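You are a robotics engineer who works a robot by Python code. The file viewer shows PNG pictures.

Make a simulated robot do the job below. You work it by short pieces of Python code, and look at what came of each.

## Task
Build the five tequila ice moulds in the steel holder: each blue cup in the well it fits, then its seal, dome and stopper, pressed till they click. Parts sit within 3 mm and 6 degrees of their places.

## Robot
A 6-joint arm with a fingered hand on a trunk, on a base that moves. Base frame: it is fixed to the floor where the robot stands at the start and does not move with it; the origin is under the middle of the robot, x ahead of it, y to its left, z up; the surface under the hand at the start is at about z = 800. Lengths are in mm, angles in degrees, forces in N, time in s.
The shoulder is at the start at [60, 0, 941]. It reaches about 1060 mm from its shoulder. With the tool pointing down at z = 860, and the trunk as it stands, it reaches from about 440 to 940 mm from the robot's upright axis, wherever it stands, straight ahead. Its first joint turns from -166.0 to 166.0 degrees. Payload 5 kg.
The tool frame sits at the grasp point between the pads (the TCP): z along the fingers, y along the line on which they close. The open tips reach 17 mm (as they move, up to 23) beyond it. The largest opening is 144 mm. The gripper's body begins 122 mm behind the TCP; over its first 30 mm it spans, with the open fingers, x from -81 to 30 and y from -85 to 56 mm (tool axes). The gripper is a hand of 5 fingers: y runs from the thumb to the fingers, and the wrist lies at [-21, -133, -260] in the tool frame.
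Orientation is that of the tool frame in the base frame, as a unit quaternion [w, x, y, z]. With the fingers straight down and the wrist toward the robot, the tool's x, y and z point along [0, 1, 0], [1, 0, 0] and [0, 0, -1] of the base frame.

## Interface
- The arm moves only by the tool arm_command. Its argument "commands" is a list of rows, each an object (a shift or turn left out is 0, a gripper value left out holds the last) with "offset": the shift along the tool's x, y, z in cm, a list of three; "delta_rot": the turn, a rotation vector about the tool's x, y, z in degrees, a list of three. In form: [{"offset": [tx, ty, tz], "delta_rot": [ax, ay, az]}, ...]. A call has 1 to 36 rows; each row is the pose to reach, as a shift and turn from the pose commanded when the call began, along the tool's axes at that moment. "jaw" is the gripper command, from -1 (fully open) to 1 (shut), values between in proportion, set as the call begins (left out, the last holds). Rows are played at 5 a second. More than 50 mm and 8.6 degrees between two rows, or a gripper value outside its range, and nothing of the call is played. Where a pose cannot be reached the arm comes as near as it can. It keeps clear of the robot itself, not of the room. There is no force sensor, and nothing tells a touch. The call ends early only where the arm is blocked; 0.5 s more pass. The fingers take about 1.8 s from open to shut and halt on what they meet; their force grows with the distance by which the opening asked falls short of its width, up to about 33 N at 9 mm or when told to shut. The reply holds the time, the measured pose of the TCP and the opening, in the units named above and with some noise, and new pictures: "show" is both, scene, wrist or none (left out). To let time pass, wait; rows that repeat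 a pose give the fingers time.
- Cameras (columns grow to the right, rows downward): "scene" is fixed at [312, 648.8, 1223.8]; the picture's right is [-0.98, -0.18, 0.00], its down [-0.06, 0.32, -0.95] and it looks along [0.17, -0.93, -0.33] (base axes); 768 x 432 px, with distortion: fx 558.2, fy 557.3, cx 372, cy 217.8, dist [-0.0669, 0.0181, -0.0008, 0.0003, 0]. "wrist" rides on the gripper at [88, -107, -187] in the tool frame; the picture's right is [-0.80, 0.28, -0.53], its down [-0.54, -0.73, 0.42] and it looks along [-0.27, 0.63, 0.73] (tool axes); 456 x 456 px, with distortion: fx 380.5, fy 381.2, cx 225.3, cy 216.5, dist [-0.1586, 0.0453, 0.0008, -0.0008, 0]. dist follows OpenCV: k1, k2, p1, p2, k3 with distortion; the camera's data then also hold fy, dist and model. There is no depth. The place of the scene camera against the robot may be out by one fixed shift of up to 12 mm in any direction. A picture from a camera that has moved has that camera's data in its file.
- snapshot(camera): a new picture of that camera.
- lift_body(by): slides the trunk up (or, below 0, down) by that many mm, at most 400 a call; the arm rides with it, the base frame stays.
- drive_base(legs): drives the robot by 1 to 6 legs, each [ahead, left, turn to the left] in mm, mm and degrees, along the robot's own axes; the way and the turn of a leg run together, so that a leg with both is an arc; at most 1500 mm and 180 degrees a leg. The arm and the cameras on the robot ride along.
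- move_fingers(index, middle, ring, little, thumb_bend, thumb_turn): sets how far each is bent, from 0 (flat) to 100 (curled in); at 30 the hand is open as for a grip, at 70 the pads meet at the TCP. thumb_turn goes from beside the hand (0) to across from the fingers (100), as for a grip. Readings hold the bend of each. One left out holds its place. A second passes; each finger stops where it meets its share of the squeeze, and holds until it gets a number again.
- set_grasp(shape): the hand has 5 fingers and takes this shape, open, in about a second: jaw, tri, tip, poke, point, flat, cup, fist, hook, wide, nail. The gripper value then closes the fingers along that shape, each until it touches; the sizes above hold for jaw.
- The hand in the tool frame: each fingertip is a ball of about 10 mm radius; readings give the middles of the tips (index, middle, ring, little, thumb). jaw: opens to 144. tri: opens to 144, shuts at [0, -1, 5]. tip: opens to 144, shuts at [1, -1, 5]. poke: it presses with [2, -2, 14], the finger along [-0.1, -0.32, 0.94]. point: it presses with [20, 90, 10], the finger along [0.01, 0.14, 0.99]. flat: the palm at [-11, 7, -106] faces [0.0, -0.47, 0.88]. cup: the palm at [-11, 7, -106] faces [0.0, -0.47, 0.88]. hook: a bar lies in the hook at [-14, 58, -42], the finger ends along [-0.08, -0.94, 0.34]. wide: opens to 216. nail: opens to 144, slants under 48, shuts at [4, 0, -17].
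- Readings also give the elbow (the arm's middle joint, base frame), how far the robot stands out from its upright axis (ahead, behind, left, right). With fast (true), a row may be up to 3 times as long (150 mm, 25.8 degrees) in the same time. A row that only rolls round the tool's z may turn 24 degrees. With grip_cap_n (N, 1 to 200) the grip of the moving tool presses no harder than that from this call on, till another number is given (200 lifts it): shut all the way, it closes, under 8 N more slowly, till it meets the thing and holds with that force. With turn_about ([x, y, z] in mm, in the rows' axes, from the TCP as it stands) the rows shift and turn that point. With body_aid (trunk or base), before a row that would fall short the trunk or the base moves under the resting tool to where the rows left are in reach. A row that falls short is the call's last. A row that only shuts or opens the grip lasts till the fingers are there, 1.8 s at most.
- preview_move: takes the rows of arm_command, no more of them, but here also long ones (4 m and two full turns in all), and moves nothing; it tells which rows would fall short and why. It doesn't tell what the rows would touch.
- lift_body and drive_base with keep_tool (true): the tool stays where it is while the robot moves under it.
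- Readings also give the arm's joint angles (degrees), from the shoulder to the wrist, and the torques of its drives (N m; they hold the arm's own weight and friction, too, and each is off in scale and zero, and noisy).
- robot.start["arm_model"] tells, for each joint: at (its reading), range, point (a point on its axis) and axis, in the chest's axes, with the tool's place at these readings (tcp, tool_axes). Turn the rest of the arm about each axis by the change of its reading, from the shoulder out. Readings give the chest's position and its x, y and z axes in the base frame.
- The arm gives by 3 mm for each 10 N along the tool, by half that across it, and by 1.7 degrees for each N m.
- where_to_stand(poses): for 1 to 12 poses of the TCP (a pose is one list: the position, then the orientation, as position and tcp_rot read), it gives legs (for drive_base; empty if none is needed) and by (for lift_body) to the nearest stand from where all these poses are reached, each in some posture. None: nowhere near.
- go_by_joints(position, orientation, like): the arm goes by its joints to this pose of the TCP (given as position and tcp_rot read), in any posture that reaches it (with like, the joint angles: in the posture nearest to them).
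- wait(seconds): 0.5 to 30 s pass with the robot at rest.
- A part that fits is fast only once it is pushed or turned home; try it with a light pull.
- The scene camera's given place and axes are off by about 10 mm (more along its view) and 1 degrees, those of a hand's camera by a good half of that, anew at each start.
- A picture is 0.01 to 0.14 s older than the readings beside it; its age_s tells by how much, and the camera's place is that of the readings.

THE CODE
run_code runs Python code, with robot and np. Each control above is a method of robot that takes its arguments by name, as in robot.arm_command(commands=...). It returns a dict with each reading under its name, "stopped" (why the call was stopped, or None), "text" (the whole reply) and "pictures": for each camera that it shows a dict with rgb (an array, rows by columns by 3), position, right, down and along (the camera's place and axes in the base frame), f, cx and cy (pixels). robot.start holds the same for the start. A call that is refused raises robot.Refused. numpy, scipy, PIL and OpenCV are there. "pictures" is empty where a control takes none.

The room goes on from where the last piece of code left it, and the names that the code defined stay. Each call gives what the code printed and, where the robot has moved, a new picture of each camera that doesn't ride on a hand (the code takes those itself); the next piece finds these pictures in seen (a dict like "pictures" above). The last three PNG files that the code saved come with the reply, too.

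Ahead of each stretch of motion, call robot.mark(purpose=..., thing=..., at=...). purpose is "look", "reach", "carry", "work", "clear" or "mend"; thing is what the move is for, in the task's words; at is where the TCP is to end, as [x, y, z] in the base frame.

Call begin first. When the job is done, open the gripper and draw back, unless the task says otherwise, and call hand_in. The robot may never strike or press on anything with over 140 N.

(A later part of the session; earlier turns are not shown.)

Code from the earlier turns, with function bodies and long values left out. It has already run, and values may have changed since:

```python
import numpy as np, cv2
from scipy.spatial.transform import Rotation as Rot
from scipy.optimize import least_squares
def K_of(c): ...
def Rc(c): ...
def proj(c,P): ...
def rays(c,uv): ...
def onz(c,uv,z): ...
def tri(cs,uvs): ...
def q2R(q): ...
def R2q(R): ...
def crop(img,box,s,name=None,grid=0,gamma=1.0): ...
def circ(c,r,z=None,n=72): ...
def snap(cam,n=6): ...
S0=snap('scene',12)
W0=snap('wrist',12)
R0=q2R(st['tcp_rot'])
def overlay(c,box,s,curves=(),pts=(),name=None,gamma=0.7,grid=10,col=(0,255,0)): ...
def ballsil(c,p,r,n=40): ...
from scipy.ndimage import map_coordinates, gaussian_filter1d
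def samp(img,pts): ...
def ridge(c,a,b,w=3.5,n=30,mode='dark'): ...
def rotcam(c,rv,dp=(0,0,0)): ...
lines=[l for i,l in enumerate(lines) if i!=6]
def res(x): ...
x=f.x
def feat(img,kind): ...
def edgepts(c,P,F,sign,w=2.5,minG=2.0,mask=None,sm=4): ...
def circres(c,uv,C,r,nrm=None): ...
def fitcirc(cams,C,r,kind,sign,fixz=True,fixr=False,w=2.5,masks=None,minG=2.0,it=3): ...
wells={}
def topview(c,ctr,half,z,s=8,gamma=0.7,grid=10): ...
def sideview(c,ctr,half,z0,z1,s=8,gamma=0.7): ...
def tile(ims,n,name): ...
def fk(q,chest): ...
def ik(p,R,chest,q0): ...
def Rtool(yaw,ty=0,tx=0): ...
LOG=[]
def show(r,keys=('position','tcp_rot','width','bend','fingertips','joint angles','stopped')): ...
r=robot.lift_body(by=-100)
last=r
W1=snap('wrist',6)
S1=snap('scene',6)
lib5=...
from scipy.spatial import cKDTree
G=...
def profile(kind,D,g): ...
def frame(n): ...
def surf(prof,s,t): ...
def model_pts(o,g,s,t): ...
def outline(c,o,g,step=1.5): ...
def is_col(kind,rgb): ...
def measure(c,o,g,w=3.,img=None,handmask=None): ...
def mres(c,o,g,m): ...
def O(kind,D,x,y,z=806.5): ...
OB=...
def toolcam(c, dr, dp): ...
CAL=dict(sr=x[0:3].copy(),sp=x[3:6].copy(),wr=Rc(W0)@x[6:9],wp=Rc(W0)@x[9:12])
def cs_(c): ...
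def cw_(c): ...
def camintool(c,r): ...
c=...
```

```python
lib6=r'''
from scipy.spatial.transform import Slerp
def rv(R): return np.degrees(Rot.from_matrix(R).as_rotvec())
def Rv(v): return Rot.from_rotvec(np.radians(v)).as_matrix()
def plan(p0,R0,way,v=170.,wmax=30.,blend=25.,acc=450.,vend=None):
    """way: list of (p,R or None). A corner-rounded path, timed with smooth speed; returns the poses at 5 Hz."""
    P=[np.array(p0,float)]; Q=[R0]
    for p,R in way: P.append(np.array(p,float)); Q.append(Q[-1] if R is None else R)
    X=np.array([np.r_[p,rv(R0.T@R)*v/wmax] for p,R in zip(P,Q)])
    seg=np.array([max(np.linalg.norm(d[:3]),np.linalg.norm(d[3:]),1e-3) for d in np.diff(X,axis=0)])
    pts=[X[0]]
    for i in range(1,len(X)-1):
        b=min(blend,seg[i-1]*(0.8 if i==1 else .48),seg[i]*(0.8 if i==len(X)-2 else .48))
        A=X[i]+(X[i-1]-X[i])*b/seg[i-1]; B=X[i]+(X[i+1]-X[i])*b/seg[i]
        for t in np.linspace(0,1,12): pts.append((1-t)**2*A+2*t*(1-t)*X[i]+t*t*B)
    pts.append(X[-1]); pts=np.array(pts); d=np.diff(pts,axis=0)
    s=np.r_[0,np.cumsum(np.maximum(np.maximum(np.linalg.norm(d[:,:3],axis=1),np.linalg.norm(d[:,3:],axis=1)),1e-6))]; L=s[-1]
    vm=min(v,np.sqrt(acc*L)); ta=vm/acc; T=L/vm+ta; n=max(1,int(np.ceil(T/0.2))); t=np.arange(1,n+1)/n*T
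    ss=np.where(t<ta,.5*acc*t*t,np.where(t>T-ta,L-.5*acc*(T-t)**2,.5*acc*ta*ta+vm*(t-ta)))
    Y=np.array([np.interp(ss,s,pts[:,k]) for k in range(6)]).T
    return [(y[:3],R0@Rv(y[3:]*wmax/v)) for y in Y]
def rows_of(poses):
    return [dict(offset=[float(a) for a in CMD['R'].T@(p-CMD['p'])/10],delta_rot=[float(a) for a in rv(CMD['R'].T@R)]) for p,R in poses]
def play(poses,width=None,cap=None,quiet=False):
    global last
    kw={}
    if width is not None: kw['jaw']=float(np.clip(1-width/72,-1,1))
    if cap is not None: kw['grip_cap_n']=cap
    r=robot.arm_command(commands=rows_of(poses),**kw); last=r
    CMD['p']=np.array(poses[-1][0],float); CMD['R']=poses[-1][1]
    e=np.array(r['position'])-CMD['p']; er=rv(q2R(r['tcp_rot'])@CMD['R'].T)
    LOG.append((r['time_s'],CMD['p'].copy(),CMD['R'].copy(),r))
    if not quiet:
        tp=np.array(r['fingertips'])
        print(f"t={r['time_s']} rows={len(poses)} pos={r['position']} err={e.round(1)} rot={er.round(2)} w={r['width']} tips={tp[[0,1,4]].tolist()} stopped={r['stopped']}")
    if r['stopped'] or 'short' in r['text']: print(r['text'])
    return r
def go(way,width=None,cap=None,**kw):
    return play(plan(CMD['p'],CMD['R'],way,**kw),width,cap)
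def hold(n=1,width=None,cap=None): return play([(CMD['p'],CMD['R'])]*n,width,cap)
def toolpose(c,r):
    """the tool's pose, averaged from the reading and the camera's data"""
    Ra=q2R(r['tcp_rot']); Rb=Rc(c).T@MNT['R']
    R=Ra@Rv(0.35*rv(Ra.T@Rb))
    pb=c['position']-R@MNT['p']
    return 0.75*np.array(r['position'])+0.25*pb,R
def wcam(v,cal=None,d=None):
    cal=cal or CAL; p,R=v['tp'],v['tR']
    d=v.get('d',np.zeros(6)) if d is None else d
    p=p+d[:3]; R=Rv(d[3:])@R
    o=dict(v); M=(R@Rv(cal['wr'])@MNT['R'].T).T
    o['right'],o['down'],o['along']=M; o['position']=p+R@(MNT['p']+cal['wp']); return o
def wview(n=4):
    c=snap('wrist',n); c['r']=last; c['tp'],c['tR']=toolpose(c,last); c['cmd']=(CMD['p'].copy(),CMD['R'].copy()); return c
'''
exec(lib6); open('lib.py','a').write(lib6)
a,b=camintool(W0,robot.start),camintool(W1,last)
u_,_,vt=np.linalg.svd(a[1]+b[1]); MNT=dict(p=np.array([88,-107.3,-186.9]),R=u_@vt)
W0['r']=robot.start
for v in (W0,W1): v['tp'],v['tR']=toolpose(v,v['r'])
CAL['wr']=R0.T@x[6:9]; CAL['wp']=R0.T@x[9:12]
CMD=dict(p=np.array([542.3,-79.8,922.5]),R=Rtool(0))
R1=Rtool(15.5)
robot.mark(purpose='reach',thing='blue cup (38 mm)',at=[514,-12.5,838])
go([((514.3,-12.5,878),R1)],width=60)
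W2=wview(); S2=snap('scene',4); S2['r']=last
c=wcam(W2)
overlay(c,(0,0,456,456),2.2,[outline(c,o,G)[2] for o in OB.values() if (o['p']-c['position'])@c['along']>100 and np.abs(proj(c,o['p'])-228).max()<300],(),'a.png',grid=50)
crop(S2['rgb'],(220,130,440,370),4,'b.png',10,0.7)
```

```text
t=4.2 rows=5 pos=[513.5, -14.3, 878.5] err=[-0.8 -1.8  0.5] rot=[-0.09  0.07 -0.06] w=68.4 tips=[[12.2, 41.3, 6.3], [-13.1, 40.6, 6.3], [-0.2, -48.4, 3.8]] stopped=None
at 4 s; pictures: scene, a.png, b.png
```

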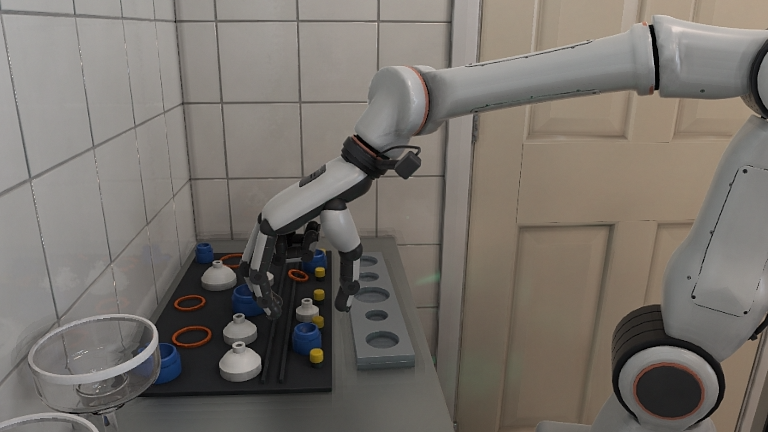

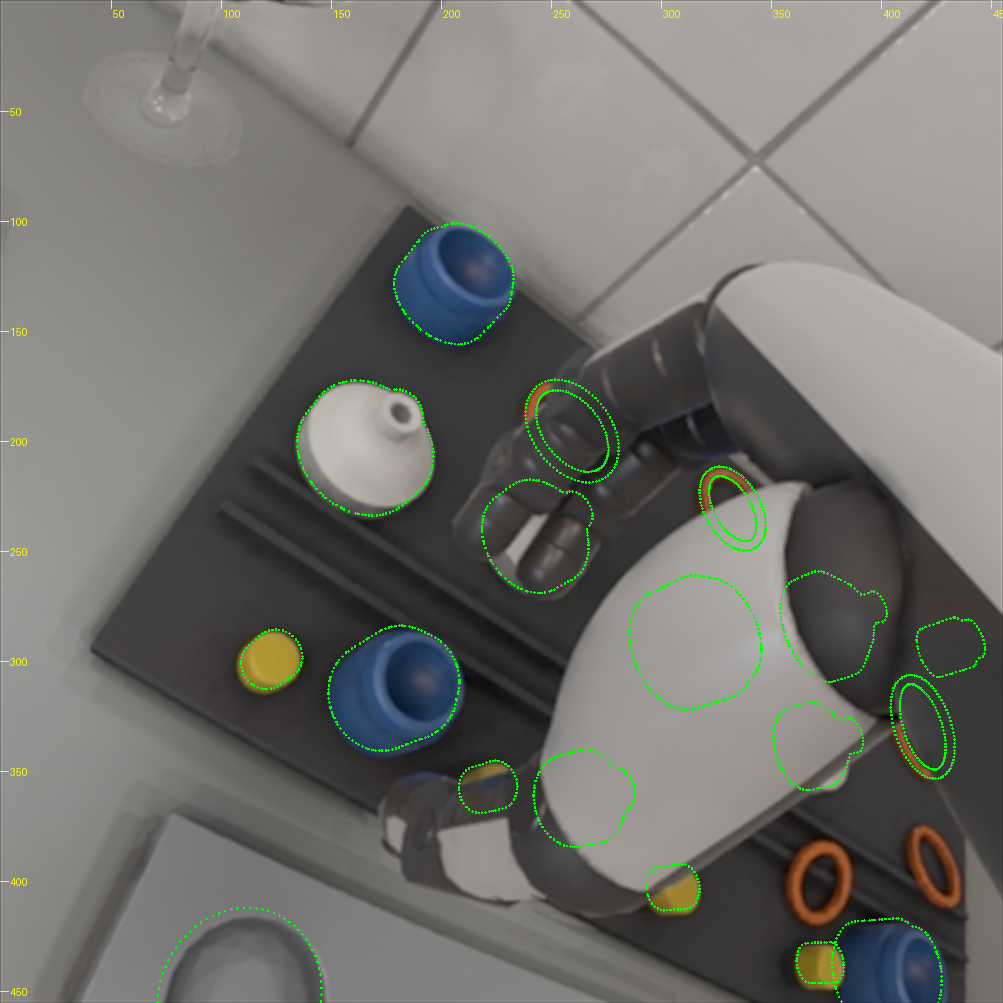

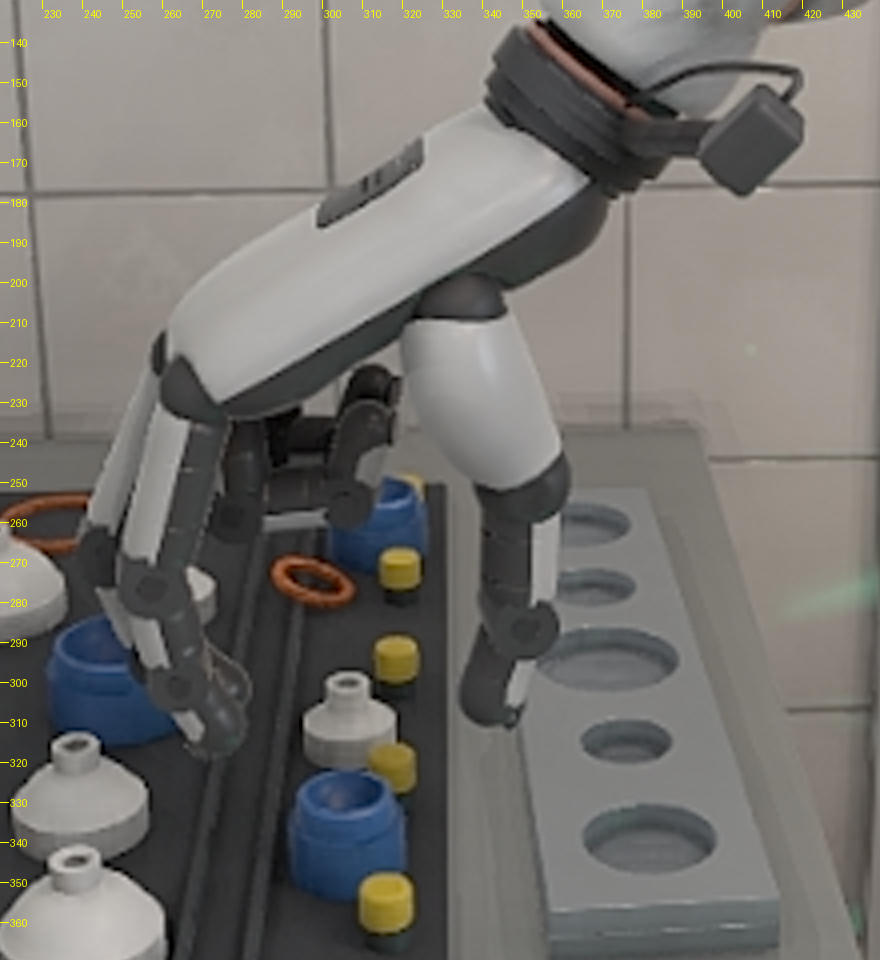

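```python
last=robot.wait(seconds=0.5); show(last)
W2=wview(6); S2=snap('scene',4); S2['r']=last
print(W2['tp'],camintool(W2,last)[0])
c=wcam(W2); print('glass foot',onz(c,(73.5,49),801))
def wlines(v,w=3.5):
    """tile lines in a wrist view, from the known wall grid"""
    c=wcam(v); out=[]
    for k,A,B in WALL:
        P=A+np.linspace(0,1,40)[:,None]*(B-A); q=(P-c['position'])@Rc(c).T
        ok=(q[:,2]>100)&(np.hypot(q[:,0],q[:,1])<0.85*q[:,2]); 
        if ok.sum()<8: continue
        uv=proj(c,P[ok]); ok=(uv>6).all(1)&(uv<450).all(1); uv=uv[ok]
        uv=uv[~HM[uv[:,1].astype(int),uv[:,0].astype(int)]]
        if len(uv)<12: continue
        try:
            p,e=ridge(c,uv[0],uv[-1],w=w)
            if e<0.25 and len(p)>15: out.append((k,p))
        except Exception: pass
    return out
HM=np.zeros((456,456),np.uint8)
cv2.fillPoly(HM,[np.array([(456,150),(350,110),(315,125),(240,160),(200,225),(205,260),(240,290),(238,335),(170,345),(140,420),(150,456),(200,456),(240,440),(300,412),(405,335),(456,420)],np.int32)],1); HM=HM>0
ua=np.radians(14.31); U=np.array([np.cos(ua),np.sin(ua),0]); V=np.array([-np.sin(ua),np.cos(ua),0]); Z=np.array([0,0,1.])
def onwall(c,uv,u=744.):
    d=rays(c,uv); t=(u-c['position']@U)/(d@U); P=c['position']+d*t[:,None]; return np.c_[P@V,P[:,2]]
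print(onwall(wcam(W0),[(22,31),(158,97),(269,153),(362,72)]), onwall(c,[(343,72)]))
crop(W2['rgb'],(140,160,340,420),4,'a.png',10,0.6)
```

```text
position: [513.6, -14.5, 878.6] | tcp_rot: [-0.001, 0.607, 0.795, -0.001] | width: 59.0 | bend: [54.0, 54.0, 95.0, 96.0, 54.0, 100.0] | fingertips: [[11.6, 38.5, 5.3], [-13.2, 39.2, 4.3], [-35.3, -9.1, -78.4], [-51.2, -12.3, -88.5], [0.2, -39.2, 4.3]] | joint angles: [11.9, -17.7, 0.0, 120.4, 8.4, 53.5, -52.6] | stopped: None
[513.759 -14.81  878.499] [  86.602 -107.091 -186.468]
glass foot [[642.049 229.581 801.   ]]
[[ -10.207  933.468]
 [-160.689  933.803]
 [-311.722  935.584]
 [-311.211 1086.396]] [[-159.77   930.812]]
at 5 s; pictures: scene, a.png
```

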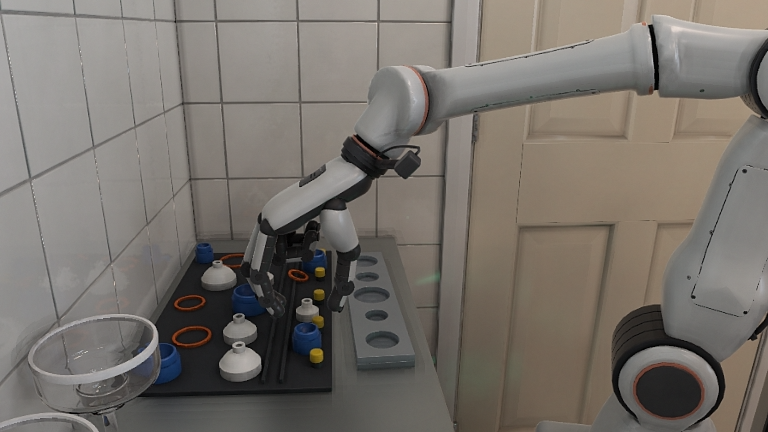

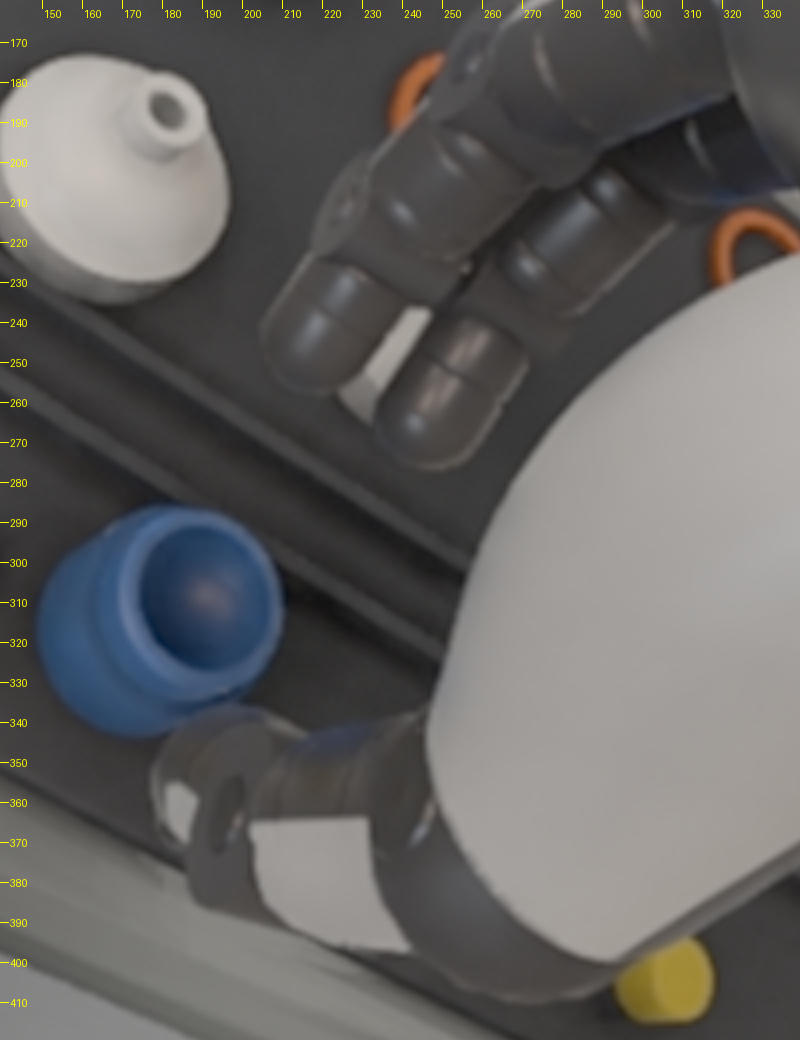

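```python
def fitball(c,p,a0,a1,r=10,w=2.5,guess=None):
    """centre pixel of a fingertip ball from the arc a0..a1 (degrees in the picture, 0=right, 90=down)"""
    sil=ballsil(c,p,r,120); u0=proj(c,p)[0]; g=c['rgb'].mean(2)
    N=sil-sil.mean(0); N/=np.linalg.norm(N,axis=1)[:,None]; a=np.degrees(np.arctan2(N[:,1],N[:,0])); k=((a-a0)%360)<(a1-a0)
    sil,N=sil[k],N[k]; sh=np.zeros(2) if guess is None else np.array(guess)-u0; d=np.arange(-w-1,w+1.01,.1)
    pr=samp(g,(sil+sh)[:,None]+d[None,:,None]*N[:,None]); gr=np.abs(np.gradient(gaussian_filter1d(pr,4,axis=1,mode='nearest'),axis=1))
    off=d[10+np.argmax(gr[:,10:-10],1)]
    f=least_squares(lambda x:N@x[:2]+x[2]-off,[0,0,0],loss='cauchy',f_scale=.3)
    f2=least_squares(lambda x:N@x-off,[0,0],loss='cauchy',f_scale=.3)
    return u0+sh+f2.x,sh+f2.x,f.x[2],sil+sh+N*off[:,None]
def tipsw(v,r=None):
    r=r or v['r']; return np.array(r['fingertips'])@v['tR'].T+v['tp']
ims=[]
for S,Wv,i,a0,a1 in [(S0,W0,4,60,200),(S0,W0,0,10,130),(S1,W1,4,60,200),(S2,W2,4,80,210),(S2,W2,0,-10,120)]:
    c=cs_(S); p=tipsw(Wv)[i]; u,sh,dr,E=fitball(c,p,a0,a1); print('S',i,u,sh,round(dr,2))
    ims.append(overlay(c,(int(u[0])-15,int(u[1])-15,int(u[0])+15,int(u[1])+15),9,[E],[u]))
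for Wv,i,a0,a1,gs in [(W0,0,70,220,None),(W0,1,60,220,None),(W0,2,70,220,None),(W2,0,50,200,(219.1,243)),(W2,1,50,200,(247.6,262.2)),(W2,4,150,300,(195.8,354.4)),(W1,1,60,200,None)]:
    c=wcam(Wv); p=tipsw(Wv)[i]; u,sh,dr,E=fitball(c,p,a0,a1,guess=gs); print('W',i,u,sh,round(dr,2))
    ims.append(overlay(c,(int(u[0])-22,int(u[1])-22,int(u[0])+23,int(u[1])+23),6,[E],[u],gamma=0.55))
tile(ims,5,'a.png')
```

```text
S 4 [354.479 188.662] [-1.287  0.825] 1.75
S 0 [237.809 184.392] [-0.26   0.021] 0.43
S 4 [355.184 256.828] [-1.603  0.338] 1.22
S 4 [335.46  303.773] [-0.569  1.774] 2.5
S 0 [276.964 309.5  ] [-0.029  0.808] -0.63
W 0 [240.684 201.469] [-0.189  1.399] -1.2
W 1 [264.475 219.378] [-1.401  2.029] -1.23
W 2 [291.715 232.119] [0.201 2.473] -2.24
W 0 [219.006 243.941] [-2.292  2.381] -0.72
W 1 [247.072 263.032] [-3.36   4.178] -0.12
W 4 [196.014 352.979] [-2.687 -1.894] 2.09
W 1 [261.717 215.756] [-1.119  1.144] -1.29
at 5 s; pictures: a.png
```

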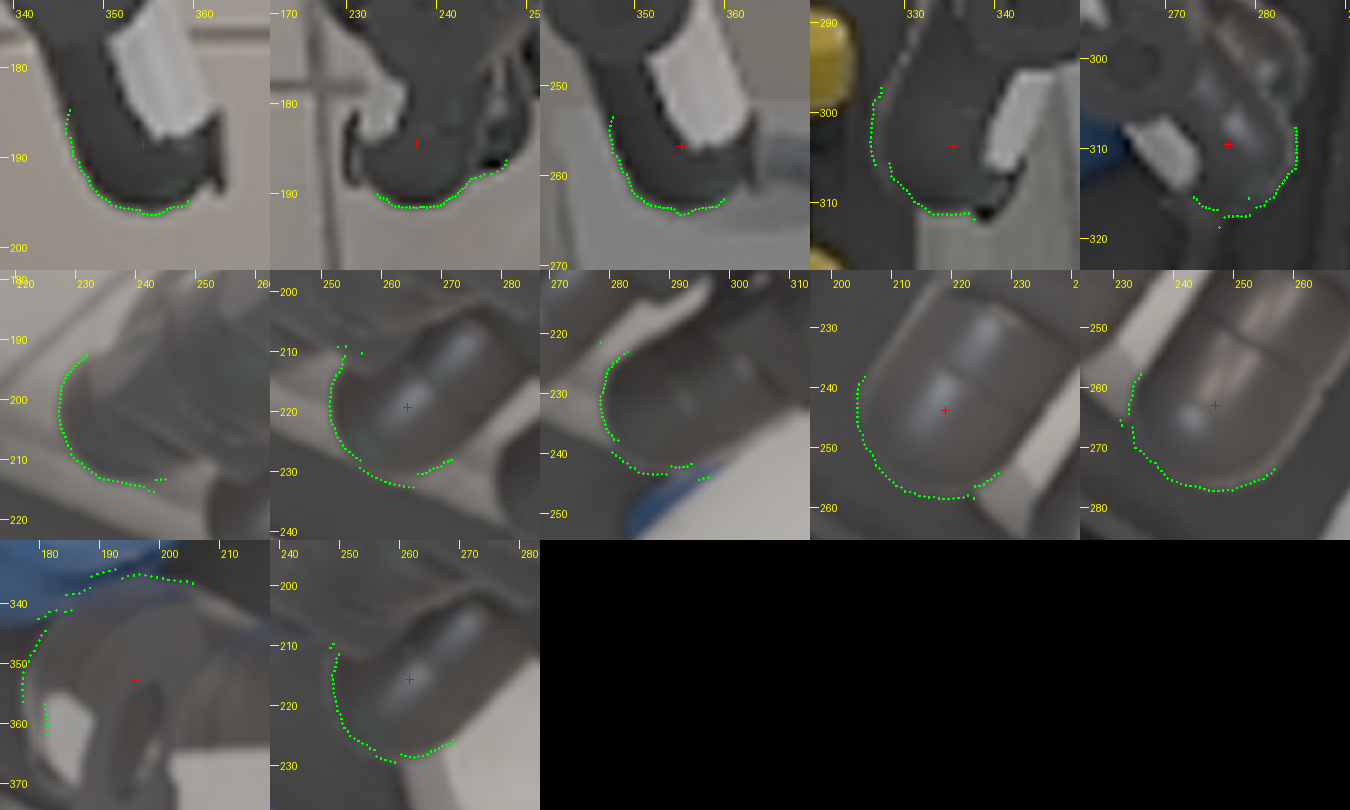

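```python
import time, copy
TIPS=[('S',0,4,(355.5,187.9)),('S',0,0,(237.8,184.4)),('S',1,4,(356.1,256.1)),('S',2,4,(336.3,303.0)),('S',2,0,(276.9,309.7)),
('W',0,0,(240.3,201.7)),('W',0,1,(264.2,219.6)),('W',0,2,(291.2,232.3)),('W',2,0,(218.8,244)),('W',2,1,(247.1,263)),('W',2,4,(197.5,354.5)),('W',1,1,(261.5,216))]
VIEWS=[W0,W1,W2]
WP=dict(a=14.31,u=744.,v0=-160.5,z0=933.,sp=150.5)
def wall_lines(wp):
    a=np.radians(wp['a']); U=np.array([np.cos(a),np.sin(a),0]); V=np.array([-np.sin(a),np.cos(a),0]); L=[]
    for i in (1,0,-1,-2): L.append(('z',U*wp['u']+V*(wp['v0']+i*wp['sp'])+Z*815,U*wp['u']+V*(wp['v0']+i*wp['sp'])+Z*1200))
    for j in (0,1): L.append(('v',U*wp['u']+V*100+Z*(wp['z0']+j*wp['sp']),U*wp['u']-V*560+Z*(wp['z0']+j*wp['sp'])))
    return L
def meas_wall(v):
    c=wcam(v); g=c['rgb'].mean(2); out=[]
    for li,(k,A,B) in enumerate(wall_lines(WP)):
        P=A+np.linspace(0,1,50)[:,None]*(B-A); q=(P-c['position'])@Rc(c).T
        P=P[(q[:,2]>100)&(np.hypot(q[:,0],q[:,1])<0.85*q[:,2])]
        if len(P)<4: continue
        uv=proj(c,P); T=proj(c,P+(B-A)*.001)-uv; T/=np.linalg.norm(T,axis=1)[:,None]; N=np.c_[T[:,1],-T[:,0]]
        ok=(uv>8).all(1)&(uv<448).all(1); uv,N=uv[ok],N[ok]; ok=~HM[uv[:,1].astype(int),uv[:,0].astype(int)]; uv,N=uv[ok],N[ok]
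        if len(uv)<4: continue
        d=np.arange(-7,7.01,.1); pr=gaussian_filter1d(samp(g,uv[:,None]+d[None,:,None]*N[:,None]),8,axis=1,mode='nearest'); j=np.argmin(pr,1)
        ok=(j>25)&(j<115)&(np.minimum(pr[:,0],pr[:,-1])-pr.min(1)>8)&(np.abs(pr[:,0]-pr[:,-1])<10)
        if ok.sum()>=4: out.append((li,(uv+N*d[j][:,None])[ok]))
    return out
def occl_filter(c,k,m,obs):
    """drop edge points that lie within another object's outline"""
    ok=np.ones(m['n'],bool)
    for k2,o2 in obs.items():
        if k2==k or o2['kind'] in('seal','well'): continue
        if np.linalg.norm(o2['p'][:2]-obs[k]['p'][:2])>130 or (o2['p']-c['position'])@c['along']<80: continue
        pr=profile(o2['kind'],o2['D'],G); h=cv2.convexHull(proj(c,np.concatenate([circ(o2['p']+[0,0,z],r,n=24) for r,z in pr])).astype(np.float32))
        ok&=np.array([cv2.pointPolygonTest(h,(float(a),float(b)),True)<-2 for a,b in m['E']],bool)
    return {kk:(vv[ok] if kk!='n' else int(ok.sum())) for kk,vv in m.items()}
def meas_all(c,obs,w,hm=None,skip=()):
    out={}
    for k,o in obs.items():
        if k in skip: continue
        q=Rc(c)@(o['p']-c['position'])
        if q[2]<80 or np.hypot(q[0],q[1])>0.9*q[2]: continue
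        m=measure(c,o,G,w,handmask=hm)
        if m and m['n']>5:
            m=occl_filter(c,k,m,obs)
            if m['n']>5: out[k]=m
    return out
GK=['zm','zh','cup_dr','cup_h','cup_sh','col1','dome_dr','sk','dome_h','st_r','st_top','st_bot','seal_dr','cord','well_dr']
BIAS={a+b:0. for a in 'SW' for b in('cup','dome','stop','seal','well')}
def BA(w=3.,verbose=True):
    global WP
    MS=meas_all(cs_(S0),OB,min(w,2),skip=('c50',))
    MW=[meas_all(wcam(v),{k:o for k,o in OB.items() if k not in v.get('gone',())},w,HM) for v in VIEWS]; ML=[meas_wall(v) for v in VIEWS]
    ks=list(OB); bk=list(BIAS); wk=list(WP); nv=len(VIEWS)
    x0=np.r_[CAL['sr'],CAL['sp'],CAL['wr'],CAL['wp'],[G[k] for k in GK],[BIAS[k] for k in bk],[WP[k] for k in wk],np.concatenate([v.get('d',np.zeros(6)) for v in VIEWS]),np.concatenate([OB[k]['p'][:2] for k in ks])]
    def unpack(x):
        cal=dict(sr=x[0:3],sp=x[3:6],wr=x[6:9],wp=x[9:12]); i=12
        g=dict(G); g.update(zip(GK,x[i:i+len(GK)])); i+=len(GK); b=dict(zip(bk,x[i:i+len(bk)])); i+=len(bk); wp=dict(zip(wk,x[i:i+len(wk)])); i+=len(wk)
        d=x[i:i+6*nv].reshape(-1,6); i+=6*nv; xy=x[i:].reshape(-1,2)
        ob={k:dict(OB[k],p=np.r_[xy[j],g['zh'] if OB[k]['kind']=='well' else g['zm']]) for j,k in enumerate(ks)}
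        return cal,g,b,wp,d,ob
    def rob(r,s=0.4): return np.sign(r)*np.sqrt(np.log1p((r/s)**2))*s
    def res(x,rep=False):
        cal,g,b,wp,d,ob=unpack(x); cs=rotcam(S0,cal['sr'],cal['sp']); cw=[wcam(v,cal,dd) for v,dd in zip(VIEWS,d)]; r=[]
        for nm,c,MM in [('S',cs,MS)]+[('W',c,m) for c,m in zip(cw,MW)]:
            for k,m in MM.items():
                e=mres(c,ob[k],g,m)-b[nm+ob[k]['kind']]; r.append(rob(e)/0.6)
                if rep: print(f"{k}:{m['n']}/{np.median(np.abs(e)):.2f}",end=' ')
            if rep: print()
        a=np.radians(wp['a']); D={'z':Z,'u':np.array([np.cos(a),np.sin(a),0]),'v':np.array([-np.sin(a),np.cos(a),0])}
        for n,k,p in lines:
            if n=='S':
                dd=rays(cs,p); m=np.cross(dd.mean(0),D[k]); m/=np.linalg.norm(m); r.append(rob(dd@m*cs['f'])/0.6)
        WL=wall_lines(wp)
        for c,ml in zip(cw,ML):
            for li,p in ml:
                k,A,B=WL[li]; m=np.cross(A-c['position'],B-A); m/=np.linalg.norm(m); e=rays(c,p)@m*c['f']; r.append(rob(e)/1.0)
                if rep: print(f"L{li}:{len(p)}/{np.median(e):.2f}",end=' ')
        for cam,vi,ti,uv in TIPS:
            v=VIEWS[vi]; P=Rv(d[vi][3:])@v['tR']@np.array(v['r']['fingertips'][ti])+v['tp']+d[vi][:3]
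            e=proj(cs if cam=='S' else cw[vi],P)[0]-uv; r.append(e/(0.6 if cam=='S' else 1.2))
            if rep: print(cam,vi,ti,e.round(1),end='; ')
        r+=[cal['sr']/0.7,cal['sp']/12,cal['wr']/0.5,cal['wp']/5,(d/[.5,.5,.5,.09,.09,.09]).ravel(),np.array(list(b.values()))/0.4,(x[12:12+len(GK)]-x0[12:12+len(GK)])/5,(x[-2*len(ks):]-x0[-2*len(ks):])/10]
        return np.concatenate(r)
    f=least_squares(res,x0,x_scale='jac',max_nfev=12); cal,g,b,WP,d,ob=unpack(f.x)
    CAL.update(cal); G.update(g); BIAS.update(b); OB.update(ob)
    for v,dd in zip(VIEWS,d): v['d']=dd
    if verbose:
        res(f.x,True); sd=np.sqrt(np.diag(np.linalg.inv(f.jac.T@f.jac)))
        print('\nCAL',CAL,'sd',sd[:14].round(2)); print({k:round(v,2) for k,v in G.items()}); print({k:round(v,2) for k,v in BIAS.items()}); print({k:round(v,2) for k,v in WP.items()}); print(d.round(2))
        print({k:o['p'][:2].round(1).tolist() for k,o in OB.items()})
t=time.time(); BA(5,False); print(time.time()-t); BA(2.5)
```

```text
Traceback (most recent call last):
  File "code17", line 89, in <module>
    t=time.time(); BA(5,False); print(time.time()-t); BA(2.5)
                   ~~^^^^^^^^^
  File "code17", line 49, in BA
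    MS=meas_all(cs_(S0),OB,min(w,2),skip=('c50',))
  File "code17", line 42, in meas_all
    m=occl_filter(c,k,m,obs)
  File "code17", line 32, in occl_filter
    ok&=np.array([cv2.pointPolygonTest(h,(float(a),float(b)),True)<-2 for a,b in m['E']],bool)
ValueError: operands could not be broadcast together with shapes (73,) (69,) (73,)
at 5 s; pictures: none, as the robot has not moved
```

```python
lib5=lib5.replace("n=len(ok))","n=int(ok.sum()))"); Gs=dict(G); exec(lib5); G.update(Gs)
t=time.time(); BA(5,False); print(time.time()-t); BA(2.5)
```

```text
36.49946427345276
c56:50/0.14 c38:40/0.14 c44:28/0.21 c32:40/0.24 d50:65/0.24 d44:37/0.14 d56:55/0.23 d38:35/0.18 d32:30/0.19 s50:160/0.09 s44:160/0.11 s56:116/0.13 p1:17/0.16 p2:9/0.24 p3:24/0.12 w44:80/0.12 w32:80/0.07 w56:80/0.13 w38:80/0.12 w50:80/0.10 
c56:96/0.12 c38:82/0.16 c50:91/0.12 d50:61/0.08 d44:76/0.11 d38:31/0.11 d32:63/0.15 s50:160/0.10 s44:123/0.10 p1:9/0.08 p2:36/0.12 w32:26/0.13 w56:7/0.09 w50:21/0.09 
c56:56/0.09 c38:105/0.15 c44:25/0.09 c50:110/0.10 d50:100/0.09 d44:85/0.11 d32:54/0.14 s50:160/0.14 s44:53/0.08 p1:25/0.16 p2:46/0.14 p5:23/0.06 w32:10/0.10 w50:17/0.07 
c38:104/0.11 c44:47/0.18 c50:99/0.15 d50:92/0.08 d38:9/0.07 p1:51/0.10 p3:19/0.06 p4:6/0.05 w44:36/0.13 
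S 0 4 [0.3 0.1]; S 0 0 [0.4 0.3]; S 1 4 [0.3 0.2]; S 2 4 [-0.5 -0.2]; S 2 0 [-0.2 -0.3]; W 0 0 [-0.7  0.4]; W 0 1 [ 0.4 -0.3]; W 0 2 [-1.  -0.7]; W 2 0 [ 0.8 -0.5]; W 2 1 [ 1.6 -2.2]; W 2 4 [-1.3  1.7]; W 1 1 [0.  0.6]; Traceback (most recent call last):
  File "code18", line 3, in <module>
    t=time.time(); BA(5,False); print(time.time()-t); BA(2.5)
                                                      ~~^^^^^
  File "code17", line 86, in BA
    res(f.x,True); sd=np.sqrt(np.diag(np.linalg.inv(f.jac.T@f.jac)))
                                      ~~~~~~~~~~~~~^^^^^^^^^^^^^^^
numpy.linalg.LinAlgError: Singular matrix
at 5 s; pictures: none, as the robot has not moved
```

```python
print(WP); print(CAL); print({k:round(v,2) for k,v in G.items()}); print({k:round(v,2) for k,v in BIAS.items()}); print([v['d'] for v in VIEWS])
print({k:o['p'][:2].round(1).tolist() for k,o in OB.items()})
print(onwall(wcam(W0),[(22,31),(158,97),(269,153),(362,72)]), onwall(wcam(W2),[(343,72)]), onwall(wcam(W1),[(202,30),(324,105)]))
print(tri([wcam(W0),wcam(W1),wcam(W2)],[(158,97),(202,30),(343,72)]))
```

```text
{'a': np.float64(14.357938178061053), 'u': np.float64(-14500.404294607368), 'v0': np.float64(-47028.985125816056), 'z0': np.float64(13026.536966983542), 'sp': np.float64(45232.68032630242)}
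{'sr': array([-0.425,  0.301, -0.243]), 'sp': array([ -2.077, -22.628,  -3.134]), 'wr': array([ 0.124, -0.041, -0.205]), 'wp': array([ 0.203, -3.364, -9.524])}
{'zm': np.float64(807.75), 'zh': np.float64(818.97), 'cup_dr': np.float64(0.4), 'cup_h': np.float64(29.5), 'cup_sh': np.float64(20.56), 'col0': 3.0, 'col1': np.float64(2.69), 'dome_dr': np.float64(1.29), 'sk': np.float64(11.79), 'dome_h': np.float64(11.49), 'st_r': np.float64(8.3), 'st_top': np.float64(19.23), 'st_bot': np.float64(8.22), 'seal_dr': np.float64(-0.31), 'cord': np.float64(2.18), 'well_dr': np.float64(0.9)}
{'Scup': np.float64(-0.15), 'Sdome': np.float64(0.08), 'Sstop': np.float64(-0.14), 'Sseal': np.float64(0.26), 'Swell': np.float64(0.02), 'Wcup': np.float64(-0.1), 'Wdome': np.float64(0.18), 'Wstop': np.float64(0.0), 'Wseal': np.float64(0.34), 'Wwell': np.float64(0.01)}
[array([-0.25 , -0.153, -0.091, -0.039,  0.128, -0.018]), array([ 0.297, -0.126,  0.676, -0.054, -0.04 ,  0.027]), array([-0.046,  0.306, -0.58 ,  0.113, -0.045, -0.01 ])]
{'c56': [634.7, -107.9], 'c38': [515.2, -12.9], 'c44': [579.6, -276.4], 'c32': [792.8, -270.0], 'c50': [680.6, 83.1], 'd50': [583.5, 54.6], 'd44': [615.7, -20.9], 'd56': [722.1, -180.6], 'd38': [650.3, -195.5], 'd32': [539.6, -97.1], 's50': [682.3, -4.6], 's44': [734.6, -99.1], 's56': [733.6, -274.3], 'p1': [490.6, 25.5], 'p2': [512.5, -59.8], 'p3': [534.4, -145.1], 'p4': [556.3, -231.3], 'p5': [577.9, -315.0], 'w44': [414.2, -35.1], 'w32': [433.9, -101.1], 'w56': [453.4, -167.1], 'w38': [473.2, -233.4], 'w50': [492.7, -299.0]}
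[[  -8.716  934.859]
 [-159.496  935.142]
 [-310.189  936.872]
 [-309.994 1087.678]] [[-158.355  932.408]] [[-159.595  933.082]
 [-310.151  934.351]]
(array([766.607,  29.886, 929.735]), [0.12434817579024203, 0.3293250282638799, 0.4261979555288879])
at 5 s; pictures: none, as the robot has not moved
```

```python
WP=dict(a=14.35,u=750.,v0=-160.6,z0=929.8,sp=152.5)
def BA(w=3.,verbose=True,nfev=8):
    global WP
    MS=meas_all(cs_(S0),OB,min(w,2),skip=('c50',))
    MW=[meas_all(wcam(v),{k:o for k,o in OB.items() if k not in v.get('gone',())},w,HM) for v in VIEWS]; ML=[meas_wall(v) for v in VIEWS]
    ks=list(OB); bk=list(BIAS); wk=list(WP); nv=len(VIEWS)
    x0=np.r_[CAL['sr'],CAL['sp'],CAL['wr'],CAL['wp'],[G[k] for k in GK],[BIAS[k] for k in bk],[WP[k] for k in wk],np.concatenate([v.get('d',np.zeros(6)) for v in VIEWS]),np.concatenate([OB[k]['p'][:2] for k in ks])]
    def unpack(x):
        cal=dict(sr=x[0:3],sp=x[3:6],wr=x[6:9],wp=x[9:12]); i=12
        g=dict(G); g.update(zip(GK,x[i:i+len(GK)])); i+=len(GK); b=dict(zip(bk,x[i:i+len(bk)])); i+=len(bk); wp=dict(zip(wk,x[i:i+len(wk)])); i+=len(wk)
        d=x[i:i+6*nv].reshape(-1,6); i+=6*nv; xy=x[i:].reshape(-1,2)
        ob={k:dict(OB[k],p=np.r_[xy[j],g['zh'] if OB[k]['kind']=='well' else g['zm']]) for j,k in enumerate(ks)}
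        return cal,g,b,wp,d,ob
    def res(x,rep=False):
        cal,g,b,wp,d,ob=unpack(x); cs=rotcam(S0,cal['sr'],cal['sp']); cw=[wcam(v,cal,dd) for v,dd in zip(VIEWS,d)]; r=[]
        for nm,c,MM in [('S',cs,MS)]+[('W',c,m) for c,m in zip(cw,MW)]:
            for k,m in MM.items():
                e=mres(c,ob[k],g,m)-b[nm+ob[k]['kind']]; r.append(e/0.6)
                if rep: print(f"{k}:{m['n']}/{np.median(np.abs(e)):.2f}",end=' ')
            if rep: print()
        a=np.radians(wp['a']); D={'z':Z,'u':np.array([np.cos(a),np.sin(a),0]),'v':np.array([-np.sin(a),np.cos(a),0])}
        for n,k,p in lines:
            if n=='S':
                dd=rays(cs,p); m=np.cross(dd.mean(0),D[k]); m/=np.linalg.norm(m); r.append(dd@m*cs['f']/0.6)
        WL=wall_lines(wp)
        for c,ml in zip(cw,ML):
            for li,p in ml:
                k,A,B=WL[li]; m=np.cross(A-c['position'],B-A); m/=np.linalg.norm(m); e=rays(c,p)@m*c['f']; r.append(e/0.8)
                if rep: print(f"L{li}:{len(p)}/{np.median(e):.2f}",end=' ')
        nr=sum(len(a) for a in r)
        for cam,vi,ti,uv in TIPS:
            v=VIEWS[vi]; P=Rv(d[vi][3:])@v['tR']@np.array(v['r']['fingertips'][ti])+v['tp']+d[vi][:3]
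            e=proj(cs if cam=='S' else cw[vi],P)[0]-uv; r.append(e/(0.6 if cam=='S' else 1.2))
            if rep: print(cam,vi,ti,e.round(1),end='; ')
        r+=[cal['sr']/0.7,cal['sp']/12,cal['wr']/0.5,cal['wp']/5,(d/[.5,.5,.5,.09,.09,.09]).ravel(),np.array(list(b.values()))/0.4,(x[12:]-x0[12:])/10]
        return np.concatenate(r),nr
    x=x0.copy(); J=None
    for it in range(nfev):
        r,nr=res(x)
        if it in(0,3): J=np.array([(res(x+1e-3*e)[0]-r)/1e-3 for e in np.eye(len(x))]).T
        s=max(0.6,3*0.6**it); wt=np.ones(len(r)); wt[:nr]=1/(1+(r[:nr]/s)**2)
        H=J.T@(J*wt[:,None]); x=x-np.linalg.solve(H,J.T@(wt*r))
    cal,g,b,WP,d,ob=unpack(x)
    CAL.update(cal); G.update(g); BIAS.update(b); OB.update(ob)
    for v,dd in zip(VIEWS,d): v['d']=dd
    if verbose:
        res(x,True); sd=np.sqrt(np.diag(np.linalg.inv(H)))
        print('\nCAL',CAL,'sd',sd[:14].round(2)); print({k:round(float(v),2) for k,v in G.items()}); print({k:round(float(v),2) for k,v in BIAS.items()}); print({k:round(float(v),2) for k,v in WP.items()}); print(d.round(2))
        print({k:o['p'][:2].round(1).tolist() for k,o in OB.items()})
t=time.time(); BA(2.5,False); print(time.time()-t); BA(2.5)
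```

```text
4.9822235107421875
c56:49/0.14 c38:41/0.13 c44:30/0.23 c32:40/0.25 d50:64/0.21 d44:36/0.11 d56:56/0.22 d38:35/0.20 d32:30/0.19 s50:160/0.06 s44:160/0.13 s56:115/0.14 p1:17/0.15 p2:9/0.24 p3:24/0.14 p4:9/0.06 w44:80/0.12 w32:80/0.08 w56:80/0.12 w38:80/0.07 w50:80/0.12 
c56:96/0.10 c38:83/0.15 c50:92/0.10 d50:61/0.10 d44:77/0.11 d38:32/0.13 d32:63/0.13 s50:160/0.06 s44:123/0.15 p1:9/0.06 p2:36/0.16 w32:26/0.10 w56:7/0.09 w50:21/0.10 
c56:57/0.10 c38:106/0.15 c44:24/0.12 c50:110/0.11 d50:100/0.10 d44:88/0.10 d32:53/0.10 s50:160/0.14 s44:53/0.06 p1:25/0.16 p2:46/0.15 p5:23/0.10 w32:10/0.10 w50:17/0.10 
c38:105/0.11 c44:50/0.20 c50:99/0.18 d50:91/0.10 d38:8/0.11 p1:51/0.09 p3:19/0.06 p4:31/0.07 w44:36/0.11 
L0:15/0.09 L1:29/0.01 L2:26/0.00 L4:22/0.08 L5:18/-0.01 L0:6/-0.11 L1:18/0.00 L2:24/-0.09 L4:15/-0.01 L0:9/-0.09 L1:25/-0.00 L4:13/-0.01 S 0 4 [0.3 0.1]; S 0 0 [0.4 0.3]; S 1 4 [0.3 0.2]; S 2 4 [-0.6 -0.3]; S 2 0 [-0.2 -0.4]; W 0 0 [-0.7  0.5]; W 0 1 [ 0.3 -0.2]; W 0 2 [-1.1 -0.6]; W 2 0 [ 0.9 -0.5]; W 2 1 [ 1.6 -2.2]; W 2 4 [-1.2  1.7]; W 1 1 [-0.   0.6]; 
CAL {'sr': array([-0.444,  0.289, -0.223]), 'sp': array([ -2.51 , -22.214,  -3.262]), 'wr': array([ 0.114, -0.123, -0.2  ]), 'wp': array([ 0.558, -3.469, -9.489])} sd [0.03 0.04 0.21 2.55 2.1  0.99 0.08 0.07 0.21 0.76 0.62 0.69 0.68 0.66]
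{'zm': 807.58, 'zh': 818.81, 'cup_dr': 0.42, 'cup_h': 29.44, 'cup_sh': 20.26, 'col0': 3.0, 'col1': 2.55, 'dome_dr': 1.27, 'sk': 11.74, 'dome_h': 11.43, 'st_r': 8.29, 'st_top': 19.23, 'st_bot': 8.15, 'seal_dr': -0.28, 'cord': 2.14, 'well_dr': 0.91}
{'Scup': -0.13, 'Sdome': 0.11, 'Sstop': -0.15, 'Sseal': 0.28, 'Swell': 0.03, 'Wcup': -0.11, 'Wdome': 0.23, 'Wstop': 0.03, 'Wseal': 0.37, 'Wwell': -0.0}
{'a': 14.42, 'u': 750.37, 'v0': -161.12, 'z0': 929.68, 'sp': 154.68}
[[-0.29  0.01  0.01 -0.06  0.11 -0.01]
 [ 0.3  -0.19  0.65 -0.05 -0.06  0.03]
 [-0.01  0.22 -0.66  0.12 -0.01 -0.02]]
{'c56': [634.9, -108.1], 'c38': [515.2, -13.1], 'c44': [579.9, -277.1], 'c32': [793.3, -270.7], 'c50': [680.7, 83.0], 'd50': [583.6, 54.4], 'd44': [615.8, -21.0], 'd56': [722.5, -181.1], 'd38': [650.7, -196.0], 'd32': [539.7, -97.4], 's50': [682.5, -4.8], 's44': [735.0, -99.4], 's56': [734.1, -274.9], 'p1': [490.6, 25.4], 'p2': [512.6, -60.0], 'p3': [534.5, -145.5], 'p4': [556.0, -230.6], 'p5': [578.1, -315.7], 'w44': [414.1, -35.3], 'w32': [433.9, -101.4], 'w56': [453.5, -167.5], 'w38': [473.3, -233.9], 'w50': [492.9, -299.6]}
at 5 s; pictures: none, as the robot has not moved
```

```python
cs=cs_(S0)
def zprofile(c,ctr,r,zs,a0,a1,kind='gray'):
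    v=c['position'][:2]-ctr[:2]; b=np.arctan2(v[1],v[0]); t=b+np.radians(np.linspace(a0,a1,31)); F=feat(c['rgb'],kind)
    return np.array([samp(F,proj(c,np.c_[ctr[0]+r*np.cos(t),ctr[1]+r*np.sin(t),0*t+z])).mean() for z in zs])
zs=np.arange(822,800,-1.)
print(zs)
for k in ['w44','w56','w50']: print(k,zprofile(cs,OB[k]['p'],OB[k]['D']/2+.9,zs,150,210).round(0))
zs=np.arange(840,804,-1.)
print(zs-807.6)
for c,k in [(cs,'c56'),(cs,'c38'),(wcam(W2),'c50'),(wcam(W2),'c38'),(wcam(W1),'c50')]: print(k,zprofile(c,OB[k]['p'],OB[k]['D']/2+.3,zs,-30,30).round(0))
c=wcam(W2); ims=[]
for k in ['c50','c38']:
    o=OB[k]; u=proj(c,o['p']+[0,0,15])[0].astype(int); R=o['D']/2
    ims.append(overlay(c,(u[0]-38,u[1]-38,u[0]+38,u[1]+38),9,[],(),gamma=0.55))
tile(ims,2,'a.png')
```

```text
[822. 821. 820. 819. 818. 817. 816. 815. 814. 813. 812. 811. 810. 809. 808. 807. 806. 805. 804. 803. 802. 801.]
w44 [98. 99. 97. 85. 67. 56. 54. 55. 53. 51. 47. 44. 42. 45. 51. 58. 63. 67. 69. 68. 67. 69.]
w56 [95. 97. 95. 81. 64. 58. 56. 57. 56. 53. 48. 43. 43. 47. 54. 63. 69. 72. 71. 70. 71. 72.]
w50 [94. 93. 88. 79. 68. 61. 59. 59. 57. 52. 45. 41. 43. 47. 55. 62. 69. 73. 73. 73. 72. 72.]
[32.4 31.4 30.4 29.4 28.4 27.4 26.4 25.4 24.4 23.4 22.4 21.4 20.4 19.4 18.4 17.4 16.4 15.4 14.4 13.4 12.4 11.4 10.4  9.4  8.4  7.4  6.4  5.4  4.4  3.4  2.4
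  1.4  0.4 -0.6 -1.6 -2.6]
c56 [75. 77. 61. 50. 50. 50. 48. 46. 44. 43. 41. 40. 42. 43. 43. 42. 42. 42. 41. 41. 40. 40. 39. 38. 38. 37. 36. 35. 36. 40. 45. 47. 44. 38. 36. 36.]
c38 [81. 76. 58. 50. 51. 50. 48. 47. 46. 46. 45. 45. 45. 43. 43. 43. 42. 42. 42. 41. 40. 39. 37. 35. 37. 43. 50. 52. 52. 52. 50. 48. 44. 41. 39. 37.]
c50 [70. 60. 52. 50. 49. 48. 47. 46. 45. 42. 41. 41. 44. 46. 47. 47. 46. 46. 45. 44. 43. 43. 42. 41. 40. 39. 39. 38. 37. 37. 35. 33. 28. 23. 21. 21.]
c38 [47. 46. 46. 45. 44. 41. 39. 38. 38. 39. 40. 41. 43. 44. 44. 44. 44. 43. 42. 42. 41. 40. 39. 38. 37. 36. 35. 35. 34. 33. 32. 29. 26. 23. 20. 18.]
c50 [59. 52. 48. 47. 46. 45. 44. 43. 41. 40. 40. 42. 43. 44. 44. 44. 44. 43. 42. 42. 41. 40. 40. 39. 38. 38. 37. 37. 36. 36. 35. 32. 29. 24. 22. 21.]
at 5 s; pictures: a.png
```

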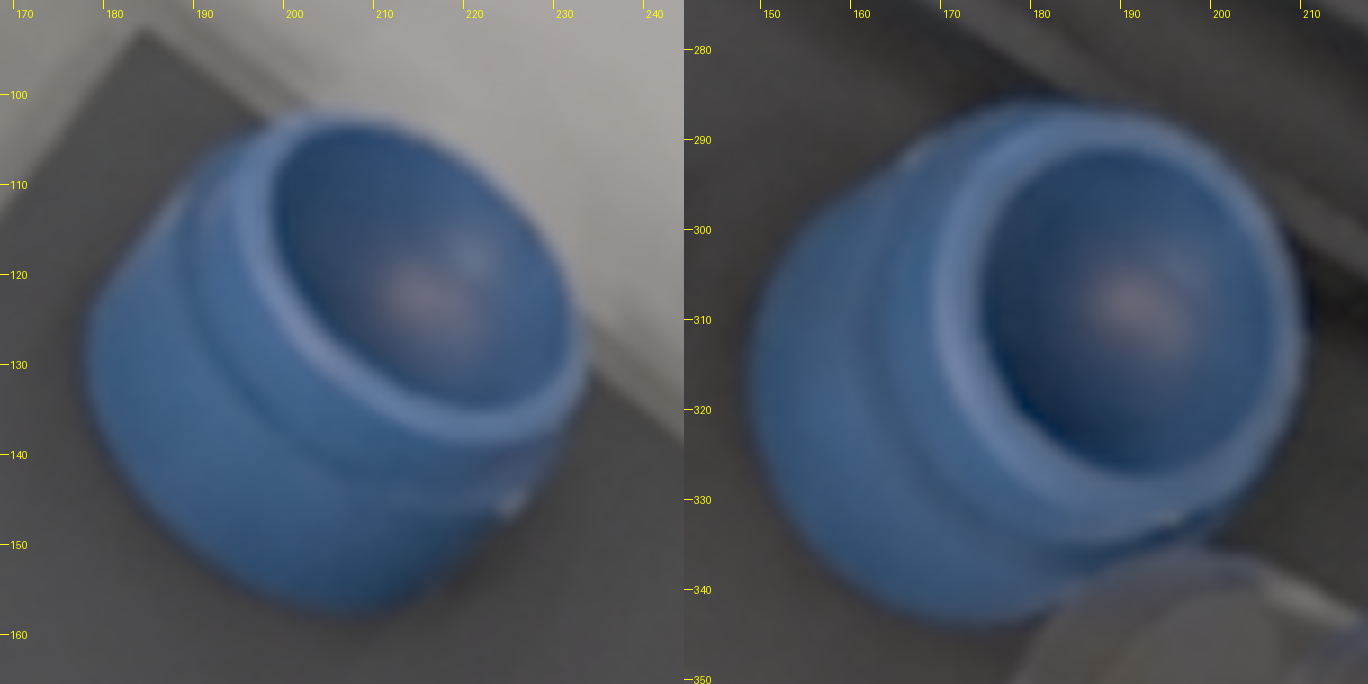

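```python
ERR=np.array([-0.7,-2.0,0.5])
def cup_grasp(k,R,h=21.):
    o=OB[k]; r=o['D']/2+0.4
    yc=((r+11)-np.sqrt((r+10)**2-12.4**2))/2
    return o['p']+[0,0,h]-R@np.array([-0.5,yc,4.7])
pg=cup_grasp('c38',R1); print(pg)
go([(pg-ERR,R1)],v=110)
Wg=wview(3)
hold(1,width=0,cap=18)
Wh=wview(4)
c=wcam(Wh); c0=wcam(Wg)
tile([overlay(cc,(150,200,310,380),4.5,[outline(cc,OB['c38'],G)[2]],(),gamma=0.6) for cc in (c0,c)],2,'a.png')
```

```text
[513.267 -13.12  833.282]
t=6.1 rows=4 pos=[513.7, -10.1, 831.8] err=[-0.3  1.  -1. ] rot=[ 0.05  0.25 -0.23] w=60.3 tips=[[12.2, 40.2, 6.2], [-13.5, 39.9, 5.7], [0.4, -40.8, 3.7]] stopped=None
t=8.0 rows=1 pos=[514.0, -9.9, 832.3] err=[ 0.   1.2 -0.5] rot=[-0.02  0.16 -0.23] w=31.2 tips=[[13.6, 24.1, 6.7], [-13.9, 27.7, 4.9], [0.1, -24.1, 4.6]] stopped=None
at 8 s; pictures: scene, a.png
```

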